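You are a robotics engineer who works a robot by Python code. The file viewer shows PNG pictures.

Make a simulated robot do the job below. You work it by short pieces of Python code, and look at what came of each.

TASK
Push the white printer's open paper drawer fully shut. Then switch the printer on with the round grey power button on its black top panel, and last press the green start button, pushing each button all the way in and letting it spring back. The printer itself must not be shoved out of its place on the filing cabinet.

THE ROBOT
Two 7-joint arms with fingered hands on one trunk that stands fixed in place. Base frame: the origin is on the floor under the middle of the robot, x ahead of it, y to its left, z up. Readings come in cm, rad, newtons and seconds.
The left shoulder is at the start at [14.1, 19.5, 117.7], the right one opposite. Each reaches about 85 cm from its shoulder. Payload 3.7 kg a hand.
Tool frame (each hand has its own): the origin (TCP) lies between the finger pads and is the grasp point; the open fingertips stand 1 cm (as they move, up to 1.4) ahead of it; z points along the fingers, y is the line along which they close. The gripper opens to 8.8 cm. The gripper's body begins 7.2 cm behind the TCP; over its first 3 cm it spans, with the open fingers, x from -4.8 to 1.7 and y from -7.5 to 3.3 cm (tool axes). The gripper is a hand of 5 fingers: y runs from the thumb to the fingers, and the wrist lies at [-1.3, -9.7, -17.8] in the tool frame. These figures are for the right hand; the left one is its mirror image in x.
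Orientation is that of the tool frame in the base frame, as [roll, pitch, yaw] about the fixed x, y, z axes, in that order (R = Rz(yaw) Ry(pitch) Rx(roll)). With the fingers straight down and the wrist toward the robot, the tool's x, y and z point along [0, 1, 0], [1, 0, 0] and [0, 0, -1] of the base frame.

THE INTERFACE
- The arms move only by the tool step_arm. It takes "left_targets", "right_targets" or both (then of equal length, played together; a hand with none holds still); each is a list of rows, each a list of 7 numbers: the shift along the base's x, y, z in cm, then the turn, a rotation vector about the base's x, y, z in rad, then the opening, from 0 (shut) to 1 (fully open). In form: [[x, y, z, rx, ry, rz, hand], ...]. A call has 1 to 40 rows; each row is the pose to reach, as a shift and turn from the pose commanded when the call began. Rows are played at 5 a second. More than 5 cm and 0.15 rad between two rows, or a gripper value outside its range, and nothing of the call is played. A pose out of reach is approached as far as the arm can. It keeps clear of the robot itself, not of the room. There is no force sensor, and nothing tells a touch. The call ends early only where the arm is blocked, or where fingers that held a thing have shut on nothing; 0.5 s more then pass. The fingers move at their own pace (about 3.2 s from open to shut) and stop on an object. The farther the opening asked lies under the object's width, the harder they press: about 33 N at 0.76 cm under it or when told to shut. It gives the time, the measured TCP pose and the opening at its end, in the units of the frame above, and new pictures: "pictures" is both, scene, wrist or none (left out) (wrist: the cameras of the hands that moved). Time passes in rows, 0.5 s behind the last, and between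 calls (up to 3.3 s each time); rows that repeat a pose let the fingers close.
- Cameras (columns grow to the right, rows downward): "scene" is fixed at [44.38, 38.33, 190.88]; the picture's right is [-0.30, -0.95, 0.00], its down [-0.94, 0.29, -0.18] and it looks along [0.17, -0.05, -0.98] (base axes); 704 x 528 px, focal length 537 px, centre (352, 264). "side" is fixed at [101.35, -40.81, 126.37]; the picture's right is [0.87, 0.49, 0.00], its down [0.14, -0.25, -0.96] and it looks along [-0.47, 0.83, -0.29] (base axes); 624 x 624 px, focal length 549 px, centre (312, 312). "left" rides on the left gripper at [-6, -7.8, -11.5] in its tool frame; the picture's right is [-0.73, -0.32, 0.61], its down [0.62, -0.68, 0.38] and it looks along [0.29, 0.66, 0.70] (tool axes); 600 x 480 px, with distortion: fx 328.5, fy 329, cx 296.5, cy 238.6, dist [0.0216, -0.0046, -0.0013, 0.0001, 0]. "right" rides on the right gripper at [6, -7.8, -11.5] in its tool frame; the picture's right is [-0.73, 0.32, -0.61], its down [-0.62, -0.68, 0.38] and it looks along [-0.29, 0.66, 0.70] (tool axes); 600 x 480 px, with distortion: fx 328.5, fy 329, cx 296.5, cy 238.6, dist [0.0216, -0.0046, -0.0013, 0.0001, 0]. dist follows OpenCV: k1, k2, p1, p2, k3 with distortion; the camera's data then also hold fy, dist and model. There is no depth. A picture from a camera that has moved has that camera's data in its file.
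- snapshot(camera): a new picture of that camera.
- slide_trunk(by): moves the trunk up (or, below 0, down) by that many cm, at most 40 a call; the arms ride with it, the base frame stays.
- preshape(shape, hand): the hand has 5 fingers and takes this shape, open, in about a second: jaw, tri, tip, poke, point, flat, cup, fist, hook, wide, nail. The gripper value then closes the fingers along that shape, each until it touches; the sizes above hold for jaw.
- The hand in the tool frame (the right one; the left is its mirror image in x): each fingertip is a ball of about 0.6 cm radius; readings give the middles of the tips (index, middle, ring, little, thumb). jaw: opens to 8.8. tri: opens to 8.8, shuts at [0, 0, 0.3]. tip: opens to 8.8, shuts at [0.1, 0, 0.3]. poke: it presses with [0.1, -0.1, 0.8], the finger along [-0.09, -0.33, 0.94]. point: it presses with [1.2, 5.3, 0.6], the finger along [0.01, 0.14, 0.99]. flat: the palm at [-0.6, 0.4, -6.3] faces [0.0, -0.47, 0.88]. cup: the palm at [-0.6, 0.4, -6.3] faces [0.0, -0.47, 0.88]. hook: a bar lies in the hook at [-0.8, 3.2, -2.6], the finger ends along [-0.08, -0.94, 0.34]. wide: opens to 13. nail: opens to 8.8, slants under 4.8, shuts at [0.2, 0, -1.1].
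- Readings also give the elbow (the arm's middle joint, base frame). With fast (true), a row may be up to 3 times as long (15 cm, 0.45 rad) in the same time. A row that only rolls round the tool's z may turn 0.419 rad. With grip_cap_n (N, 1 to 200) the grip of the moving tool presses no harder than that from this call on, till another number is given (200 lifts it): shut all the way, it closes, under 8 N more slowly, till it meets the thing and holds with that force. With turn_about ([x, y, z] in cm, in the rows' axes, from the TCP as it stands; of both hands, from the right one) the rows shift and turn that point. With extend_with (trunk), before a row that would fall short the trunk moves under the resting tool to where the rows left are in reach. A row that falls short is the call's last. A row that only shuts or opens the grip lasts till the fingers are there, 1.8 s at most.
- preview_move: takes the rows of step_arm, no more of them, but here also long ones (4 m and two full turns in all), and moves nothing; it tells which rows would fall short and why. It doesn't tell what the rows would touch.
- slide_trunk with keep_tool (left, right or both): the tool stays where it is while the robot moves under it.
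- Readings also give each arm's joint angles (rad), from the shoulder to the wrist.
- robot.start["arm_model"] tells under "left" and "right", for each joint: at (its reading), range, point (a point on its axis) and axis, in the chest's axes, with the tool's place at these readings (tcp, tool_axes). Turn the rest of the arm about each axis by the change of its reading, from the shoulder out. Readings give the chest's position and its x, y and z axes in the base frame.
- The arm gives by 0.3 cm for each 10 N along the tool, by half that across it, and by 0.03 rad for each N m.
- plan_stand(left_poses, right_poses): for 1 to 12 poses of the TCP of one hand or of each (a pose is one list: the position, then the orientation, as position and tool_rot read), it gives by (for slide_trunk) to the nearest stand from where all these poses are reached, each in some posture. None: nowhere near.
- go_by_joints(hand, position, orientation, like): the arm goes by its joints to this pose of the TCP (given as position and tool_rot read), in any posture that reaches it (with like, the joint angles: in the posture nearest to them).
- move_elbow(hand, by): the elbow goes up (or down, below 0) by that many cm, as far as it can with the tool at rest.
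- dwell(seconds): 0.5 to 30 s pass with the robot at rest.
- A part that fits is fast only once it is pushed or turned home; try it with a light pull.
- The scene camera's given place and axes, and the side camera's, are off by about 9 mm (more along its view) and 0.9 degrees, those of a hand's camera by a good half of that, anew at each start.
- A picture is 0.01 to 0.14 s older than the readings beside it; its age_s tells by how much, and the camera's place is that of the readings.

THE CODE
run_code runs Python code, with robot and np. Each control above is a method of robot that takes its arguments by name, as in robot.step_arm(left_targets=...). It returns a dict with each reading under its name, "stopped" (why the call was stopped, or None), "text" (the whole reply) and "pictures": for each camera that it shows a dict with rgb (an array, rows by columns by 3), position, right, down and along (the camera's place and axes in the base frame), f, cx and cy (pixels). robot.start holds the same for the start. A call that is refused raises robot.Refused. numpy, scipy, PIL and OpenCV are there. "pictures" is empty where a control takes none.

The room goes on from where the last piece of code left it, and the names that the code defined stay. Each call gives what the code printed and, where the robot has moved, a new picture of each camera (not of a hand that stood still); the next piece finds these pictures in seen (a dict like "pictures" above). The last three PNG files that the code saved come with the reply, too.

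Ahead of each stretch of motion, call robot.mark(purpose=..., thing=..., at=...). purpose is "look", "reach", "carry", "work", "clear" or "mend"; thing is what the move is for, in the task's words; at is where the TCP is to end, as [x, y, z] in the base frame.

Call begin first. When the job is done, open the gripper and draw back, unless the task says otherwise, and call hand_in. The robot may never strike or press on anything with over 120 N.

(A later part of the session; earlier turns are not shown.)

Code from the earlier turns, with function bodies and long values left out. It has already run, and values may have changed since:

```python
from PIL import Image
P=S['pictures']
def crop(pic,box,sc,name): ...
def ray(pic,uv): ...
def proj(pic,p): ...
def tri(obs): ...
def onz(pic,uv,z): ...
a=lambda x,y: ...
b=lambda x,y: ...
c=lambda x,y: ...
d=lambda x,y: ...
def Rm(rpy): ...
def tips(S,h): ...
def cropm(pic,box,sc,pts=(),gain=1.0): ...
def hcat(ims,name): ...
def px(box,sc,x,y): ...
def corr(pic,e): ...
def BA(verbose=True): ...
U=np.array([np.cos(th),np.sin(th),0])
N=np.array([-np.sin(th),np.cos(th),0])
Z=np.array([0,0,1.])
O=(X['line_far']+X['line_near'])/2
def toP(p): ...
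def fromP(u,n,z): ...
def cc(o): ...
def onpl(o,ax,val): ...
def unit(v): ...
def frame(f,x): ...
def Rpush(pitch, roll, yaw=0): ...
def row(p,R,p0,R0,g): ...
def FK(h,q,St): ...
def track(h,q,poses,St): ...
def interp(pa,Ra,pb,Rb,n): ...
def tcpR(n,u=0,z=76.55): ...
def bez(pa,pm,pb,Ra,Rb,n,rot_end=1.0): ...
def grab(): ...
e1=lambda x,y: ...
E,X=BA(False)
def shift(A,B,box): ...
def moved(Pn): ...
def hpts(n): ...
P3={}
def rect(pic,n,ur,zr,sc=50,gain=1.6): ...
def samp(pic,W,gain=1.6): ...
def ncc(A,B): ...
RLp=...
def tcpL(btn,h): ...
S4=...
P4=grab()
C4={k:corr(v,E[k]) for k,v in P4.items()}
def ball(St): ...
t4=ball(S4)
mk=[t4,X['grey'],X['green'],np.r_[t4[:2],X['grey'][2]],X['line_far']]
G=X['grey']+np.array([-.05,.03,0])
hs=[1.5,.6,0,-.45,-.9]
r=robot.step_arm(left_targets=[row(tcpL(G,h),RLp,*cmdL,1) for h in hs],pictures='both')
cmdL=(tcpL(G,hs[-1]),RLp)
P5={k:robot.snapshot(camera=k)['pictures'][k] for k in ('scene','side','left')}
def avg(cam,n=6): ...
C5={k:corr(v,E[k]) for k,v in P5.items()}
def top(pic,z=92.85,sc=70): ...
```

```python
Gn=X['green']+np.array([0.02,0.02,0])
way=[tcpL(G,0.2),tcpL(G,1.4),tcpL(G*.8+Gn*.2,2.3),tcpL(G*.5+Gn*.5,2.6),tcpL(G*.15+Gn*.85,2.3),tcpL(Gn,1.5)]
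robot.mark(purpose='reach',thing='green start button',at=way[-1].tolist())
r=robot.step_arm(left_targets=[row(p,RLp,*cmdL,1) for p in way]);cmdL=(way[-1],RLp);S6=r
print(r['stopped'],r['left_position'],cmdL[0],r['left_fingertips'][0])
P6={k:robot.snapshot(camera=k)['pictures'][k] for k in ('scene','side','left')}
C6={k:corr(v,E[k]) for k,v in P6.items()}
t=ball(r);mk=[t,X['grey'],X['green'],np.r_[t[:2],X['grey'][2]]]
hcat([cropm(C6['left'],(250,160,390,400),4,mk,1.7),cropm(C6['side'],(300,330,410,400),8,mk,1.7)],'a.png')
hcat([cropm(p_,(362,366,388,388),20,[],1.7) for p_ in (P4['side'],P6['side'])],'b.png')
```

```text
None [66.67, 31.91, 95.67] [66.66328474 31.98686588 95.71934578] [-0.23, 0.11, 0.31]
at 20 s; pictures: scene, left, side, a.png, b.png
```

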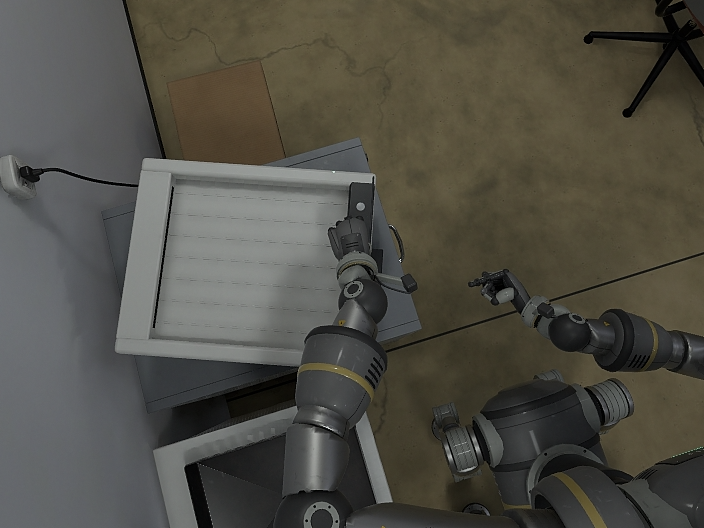

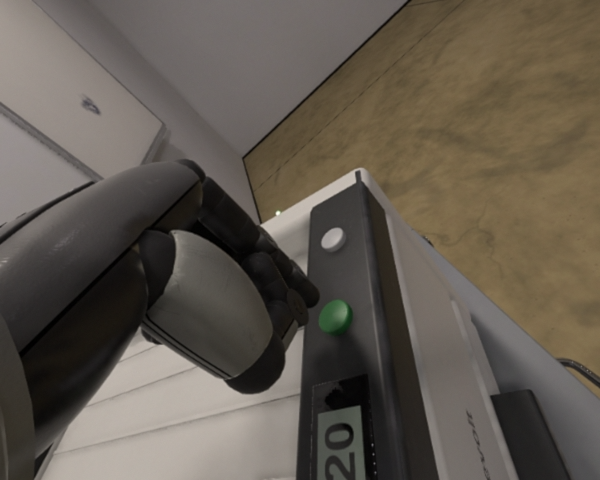

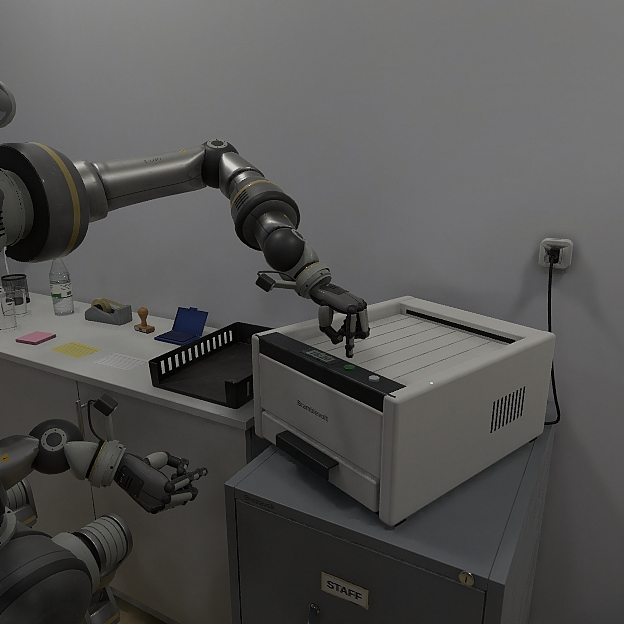

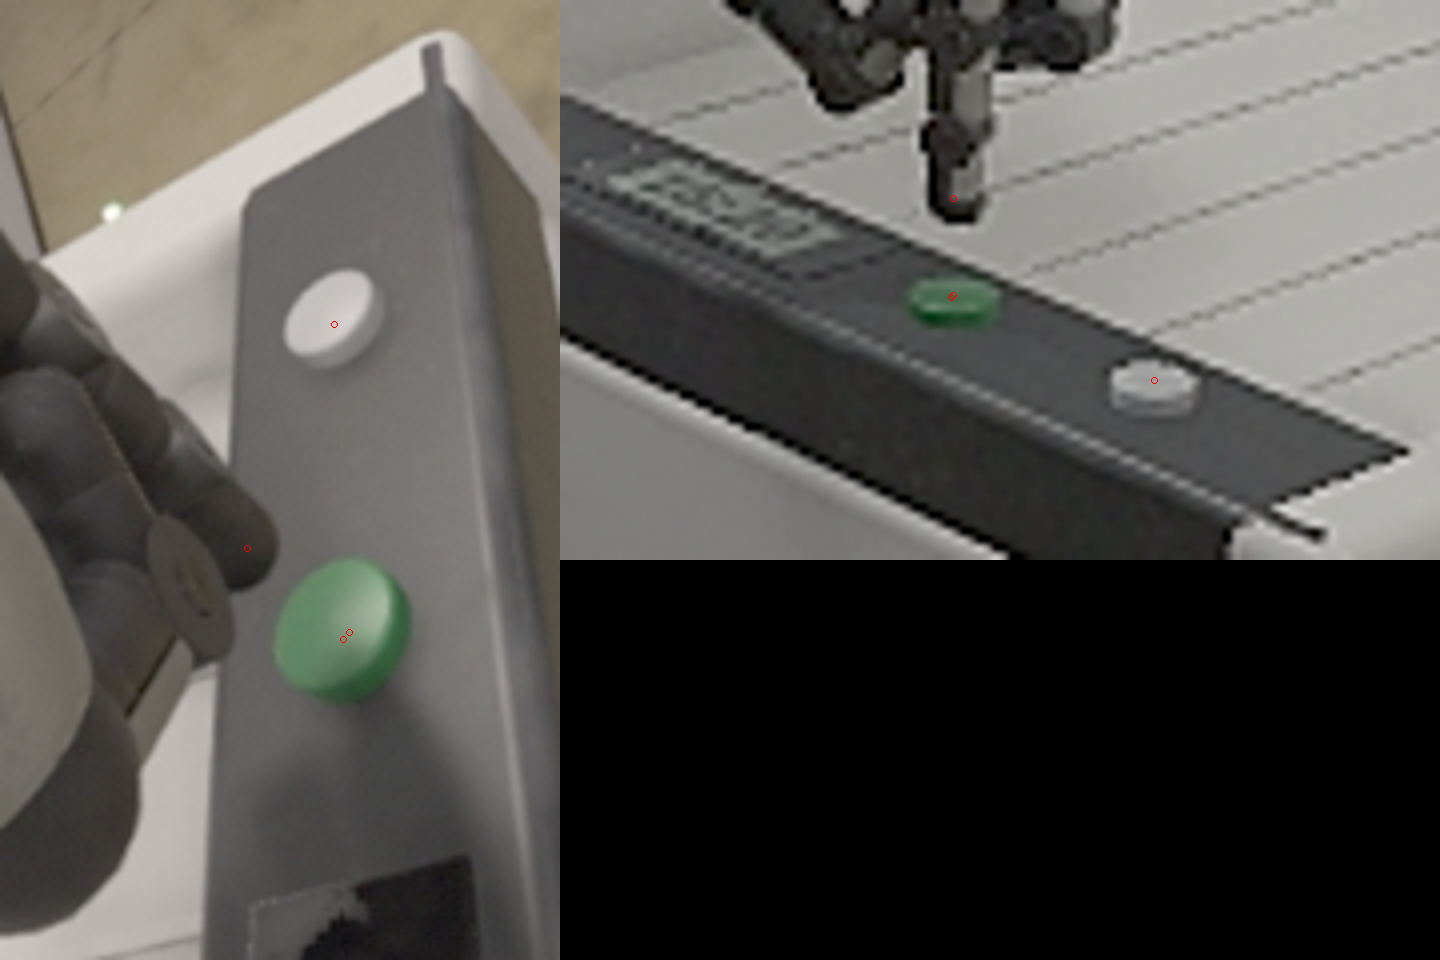

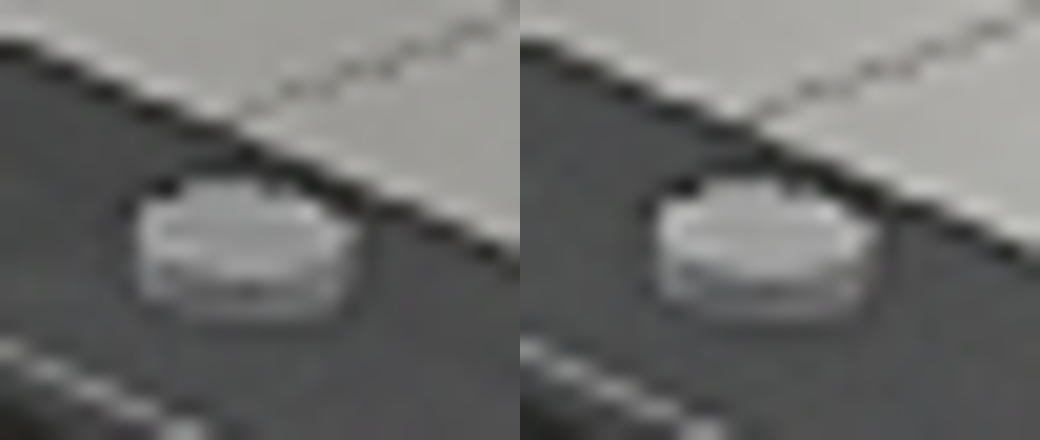

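```python
hs=[.6,0,-.5,-1.0]
robot.mark(purpose='work',thing='green start button',at=tcpL(Gn,hs[-1]).tolist())
r=robot.step_arm(left_targets=[row(tcpL(Gn,h),RLp,*cmdL,1) for h in hs]);cmdL=(tcpL(Gn,hs[-1]),RLp);S7=r
print(r['stopped'],r['left_position'],cmdL[0],r['left_fingertips'][0])
P7={k:robot.snapshot(camera=k)['pictures'][k] for k in ('scene','side','left')}
moved(P7)
hcat([cropm(P7['left'],(250,160,390,400),4,[],1.7),cropm(P7['side'],(320,330,470,400),6,[],1.3)],'a.png')
hcat([cropm(p_,(337,356,363,378),20,[],1.9) for p_ in (P6['side'],P7['side'])],'b.png')
```

```text
None [66.65, 31.92, 93.88] [66.66328474 31.98686588 93.21934578] [-0.28, 0.02, 0.31]
printer shift px (array([-0.02,  0.07], dtype=float32), 0.998) (array([ 0.01, -0.01], dtype=float32), 0.999)
at 21 s; pictures: scene, left, side, a.png, b.png
```

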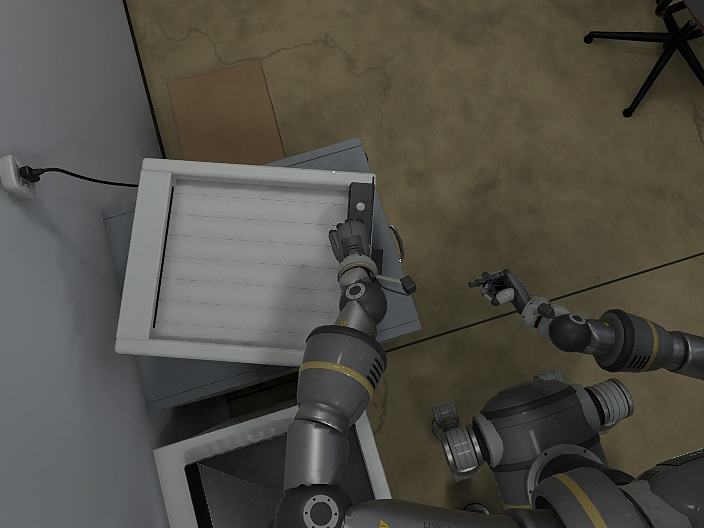

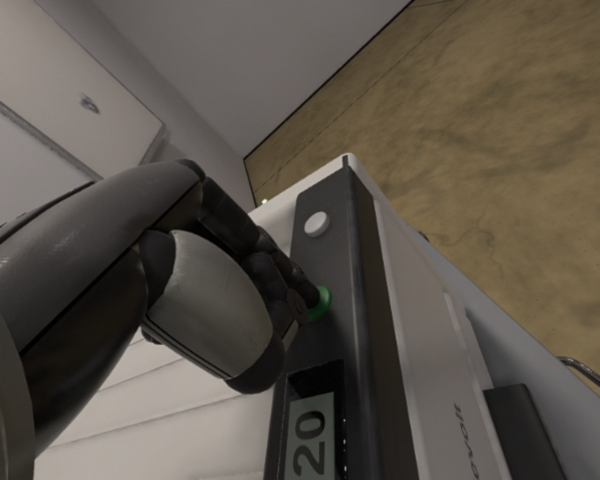

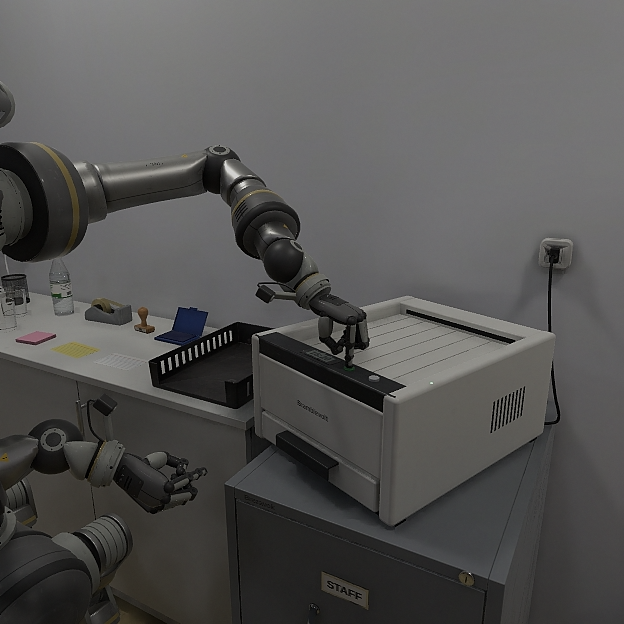

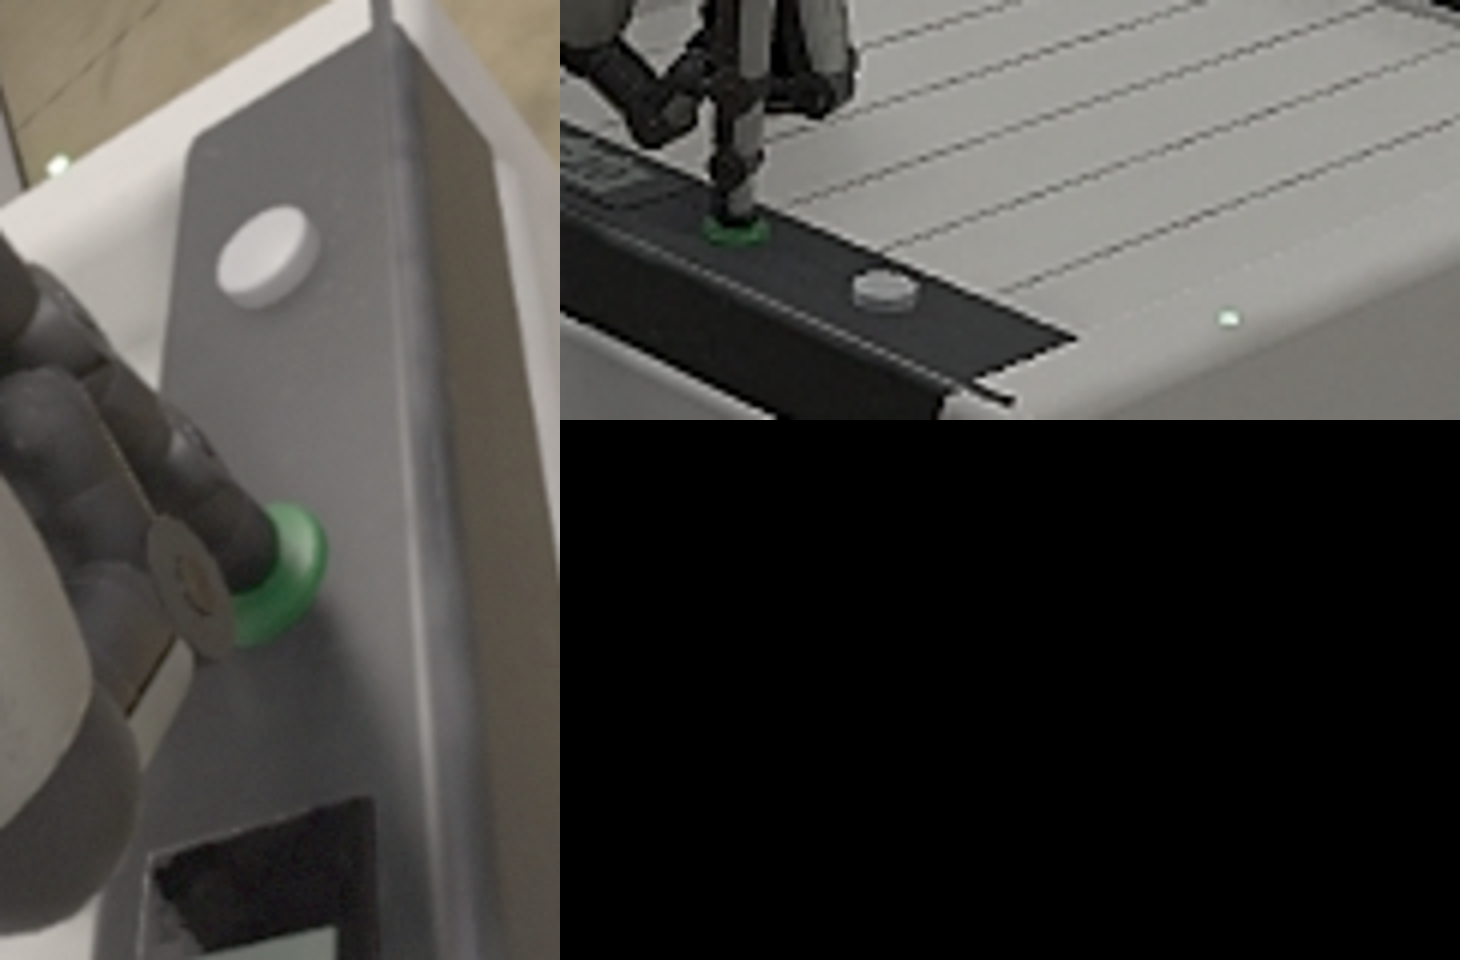

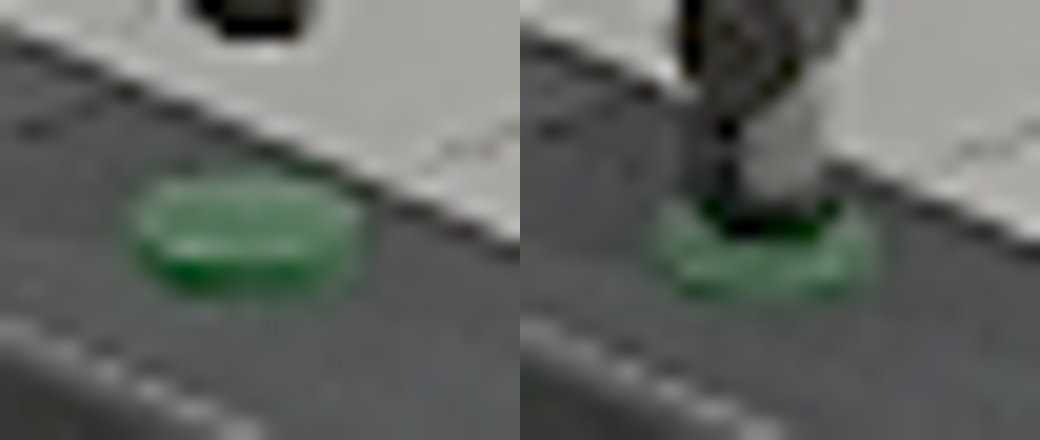

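```python
pe=tcpL(Gn,17)+np.array([-9,3,0])
ps=bez(cmdL[0],tcpL(Gn,11),pe,RLp,RLp,9)
rowsL=[row(p,R_,*cmdL,1) for p,R_ in ps]
pv=robot.preview_move(left_targets=rowsL)['text'];print(pv)
if pv.startswith('every'):
    robot.mark(purpose='clear',thing='green start button',at=pe.tolist())
    r=robot.step_arm(left_targets=rowsL);cmdL=(pe,RLp);print(r['stopped'])
    robot.preshape(shape='jaw',hand='left')
    r=robot.preshape(shape='jaw',hand='right');print(r['text'])
    P8={k:robot.snapshot(camera=k)['pictures'][k] for k in ('scene','side','left','right')}
    moved(P8);print('handle shift',shift(P3['side'],P8['side'],(320,455,345,475)))
    hcat([cropm(P8['side'],(240,290,560,540),4,[],1.5)],'a.png')
    hcat([cropm(p_,(337,356,387,386),12,[],1.9) for p_ in (P['side'],P8['side'])],'b.png')
```

```text
every row is in reach
left fingertips at the last pose, as now bent (base frame): [[57.6, 34.8, 110.9], [56.3, 36.1, 114.9], [56.0, 37.6, 115.4], [55.8, 38.7, 115.8], [56.5, 34.8, 114.5]]
None
time: 25.4
left_position: [57.41, 35.09, 111.23]
left_tool_rot: [2.88, 0.07, 1.483]
left_opening: 8.68
left_shape: jaw
left_fingertips: [[-0.43, 4.79, 0.26], [0.83, 4.98, 0.29], [2.28, 5.04, 0.1], [3.61, 4.63, -1.56], [-0.03, -4.99, 0.05]]
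left_joint angles: [-0.017, 1.59, 0.565, 2.135, 1.292, -0.953, 0.63]
left_elbow: [16.95, 52.93, 119.25]
right_position: [52.84, 11.65, 81.26]
right_tool_rot: [-2.208, -1.124, 0.272]
right_opening: 8.18
right_shape: jaw
right_fingertips: [[0.56, 4.85, 0.22], [-0.86, 4.42, 0.48], [-2.35, 4.33, 0.15], [-3.55, 3.74, -1.16], [0.02, -4.55, 0.23]]
right_joint angles: [0.571, 0.342, -1.073, 1.868, -0.337, -0.744, 2.529]
right_elbow: [23.85, -28.2, 87.14]
trunk travel left (down, up): [-19.8, 21.7]
chest position: [11.97, -0.0, 118.52]
chest axes: [[0.9541, 0.0, -0.2994], [0.0, 1.0, 0.0], [0.2994, 0.0, 0.9541]]
printer shift px (array([-0.02,  0.06], dtype=float32), 0.999) (array([0.  , 0.06], dtype=float32), 0.997)
handle shift (array([-0.1 , -0.13], dtype=float32), 0.994)
at 26 s; pictures: scene, right, left, side, a.png, b.png
```

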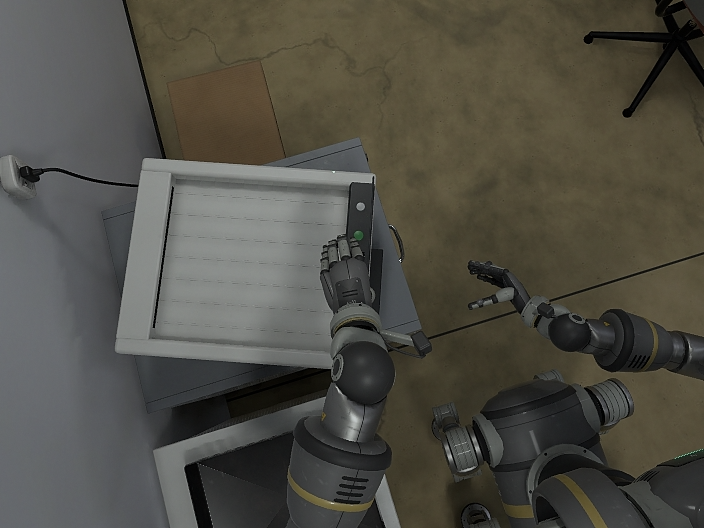

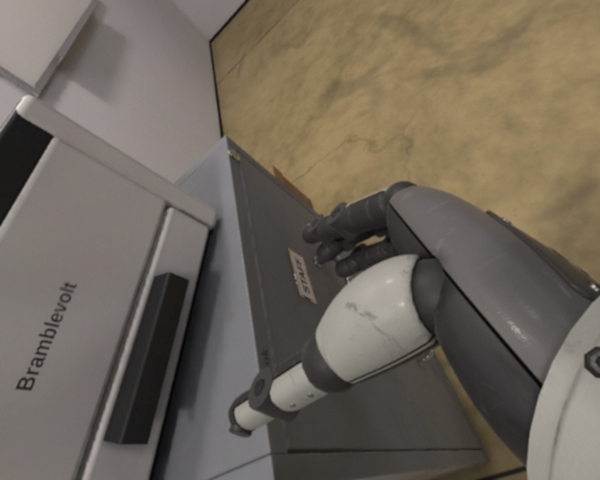

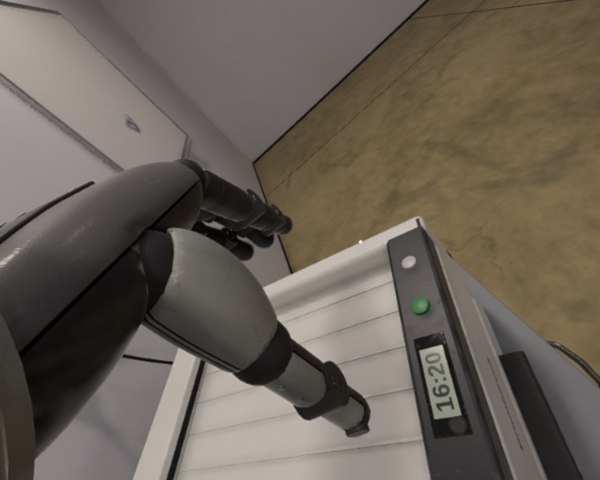

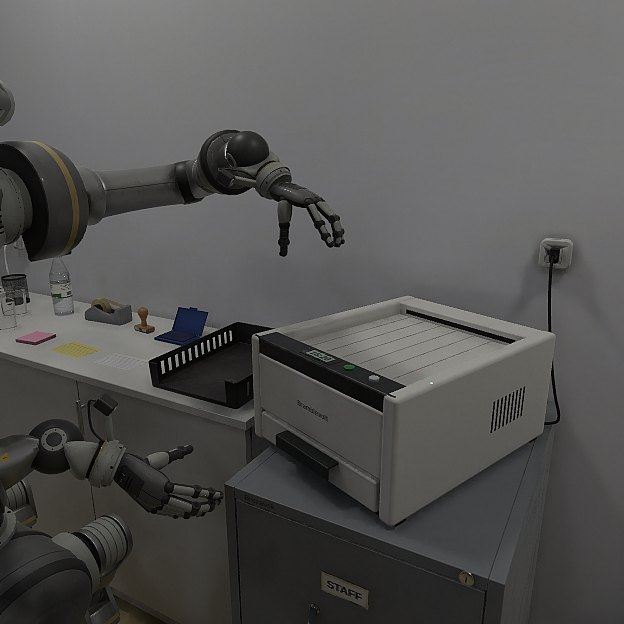

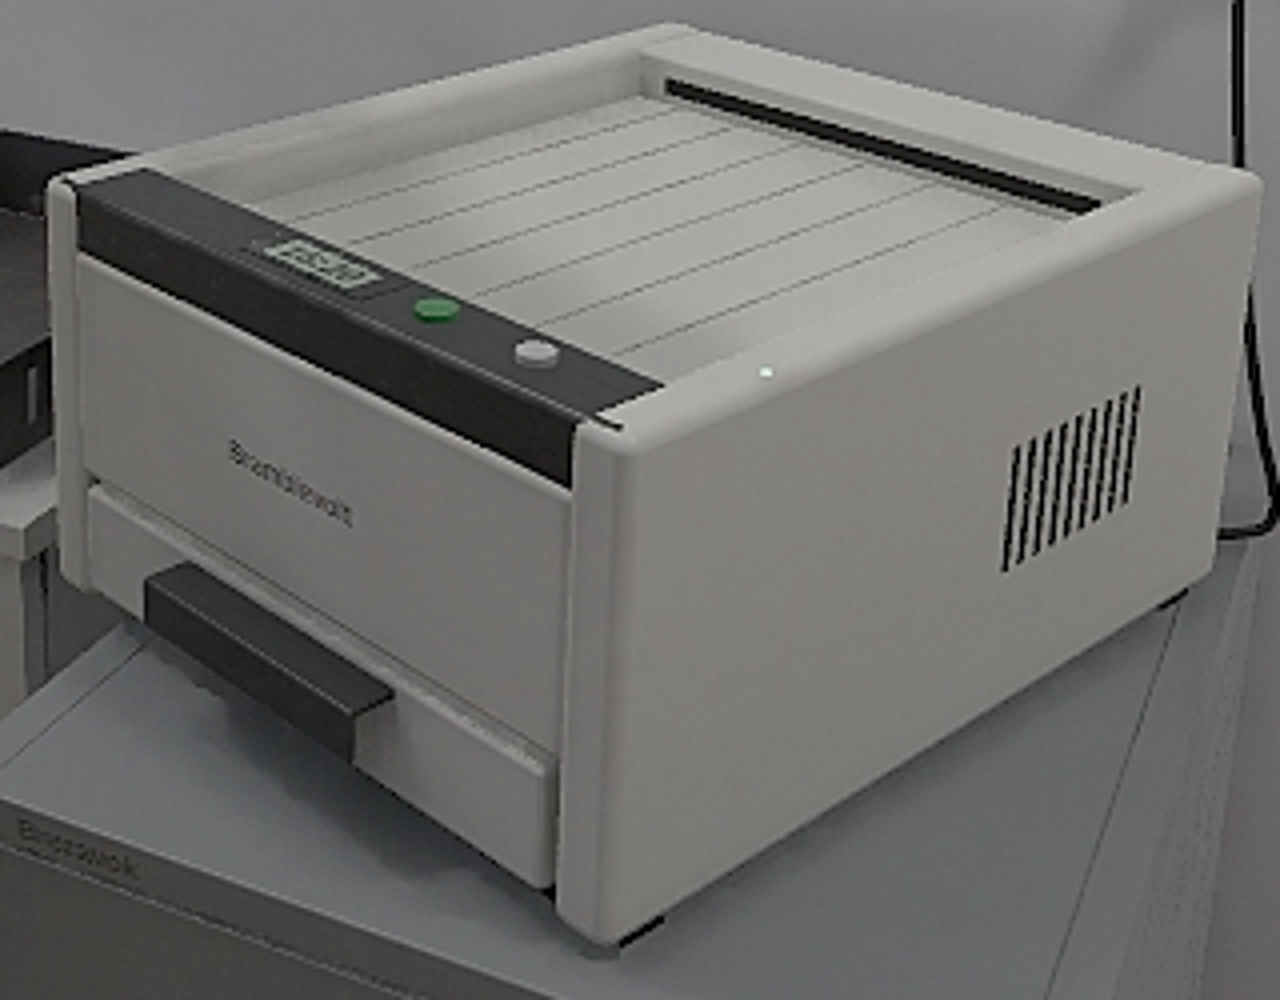

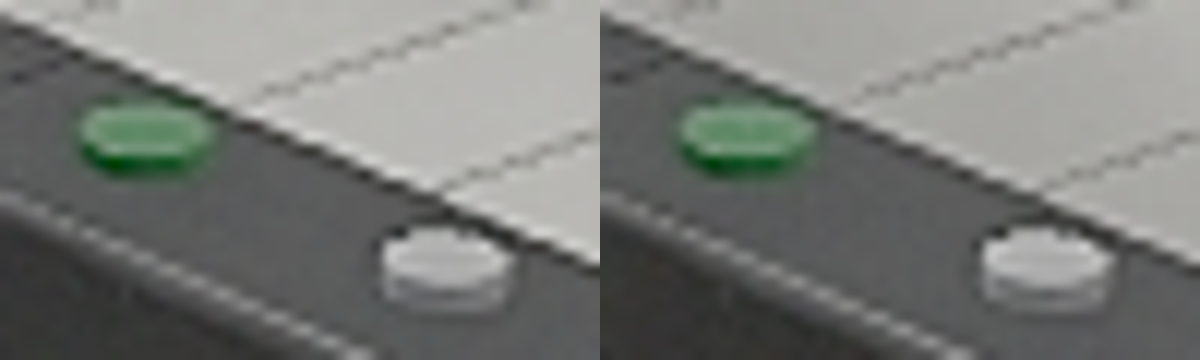

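Request:
hand_in()

```text
Handed in.
```

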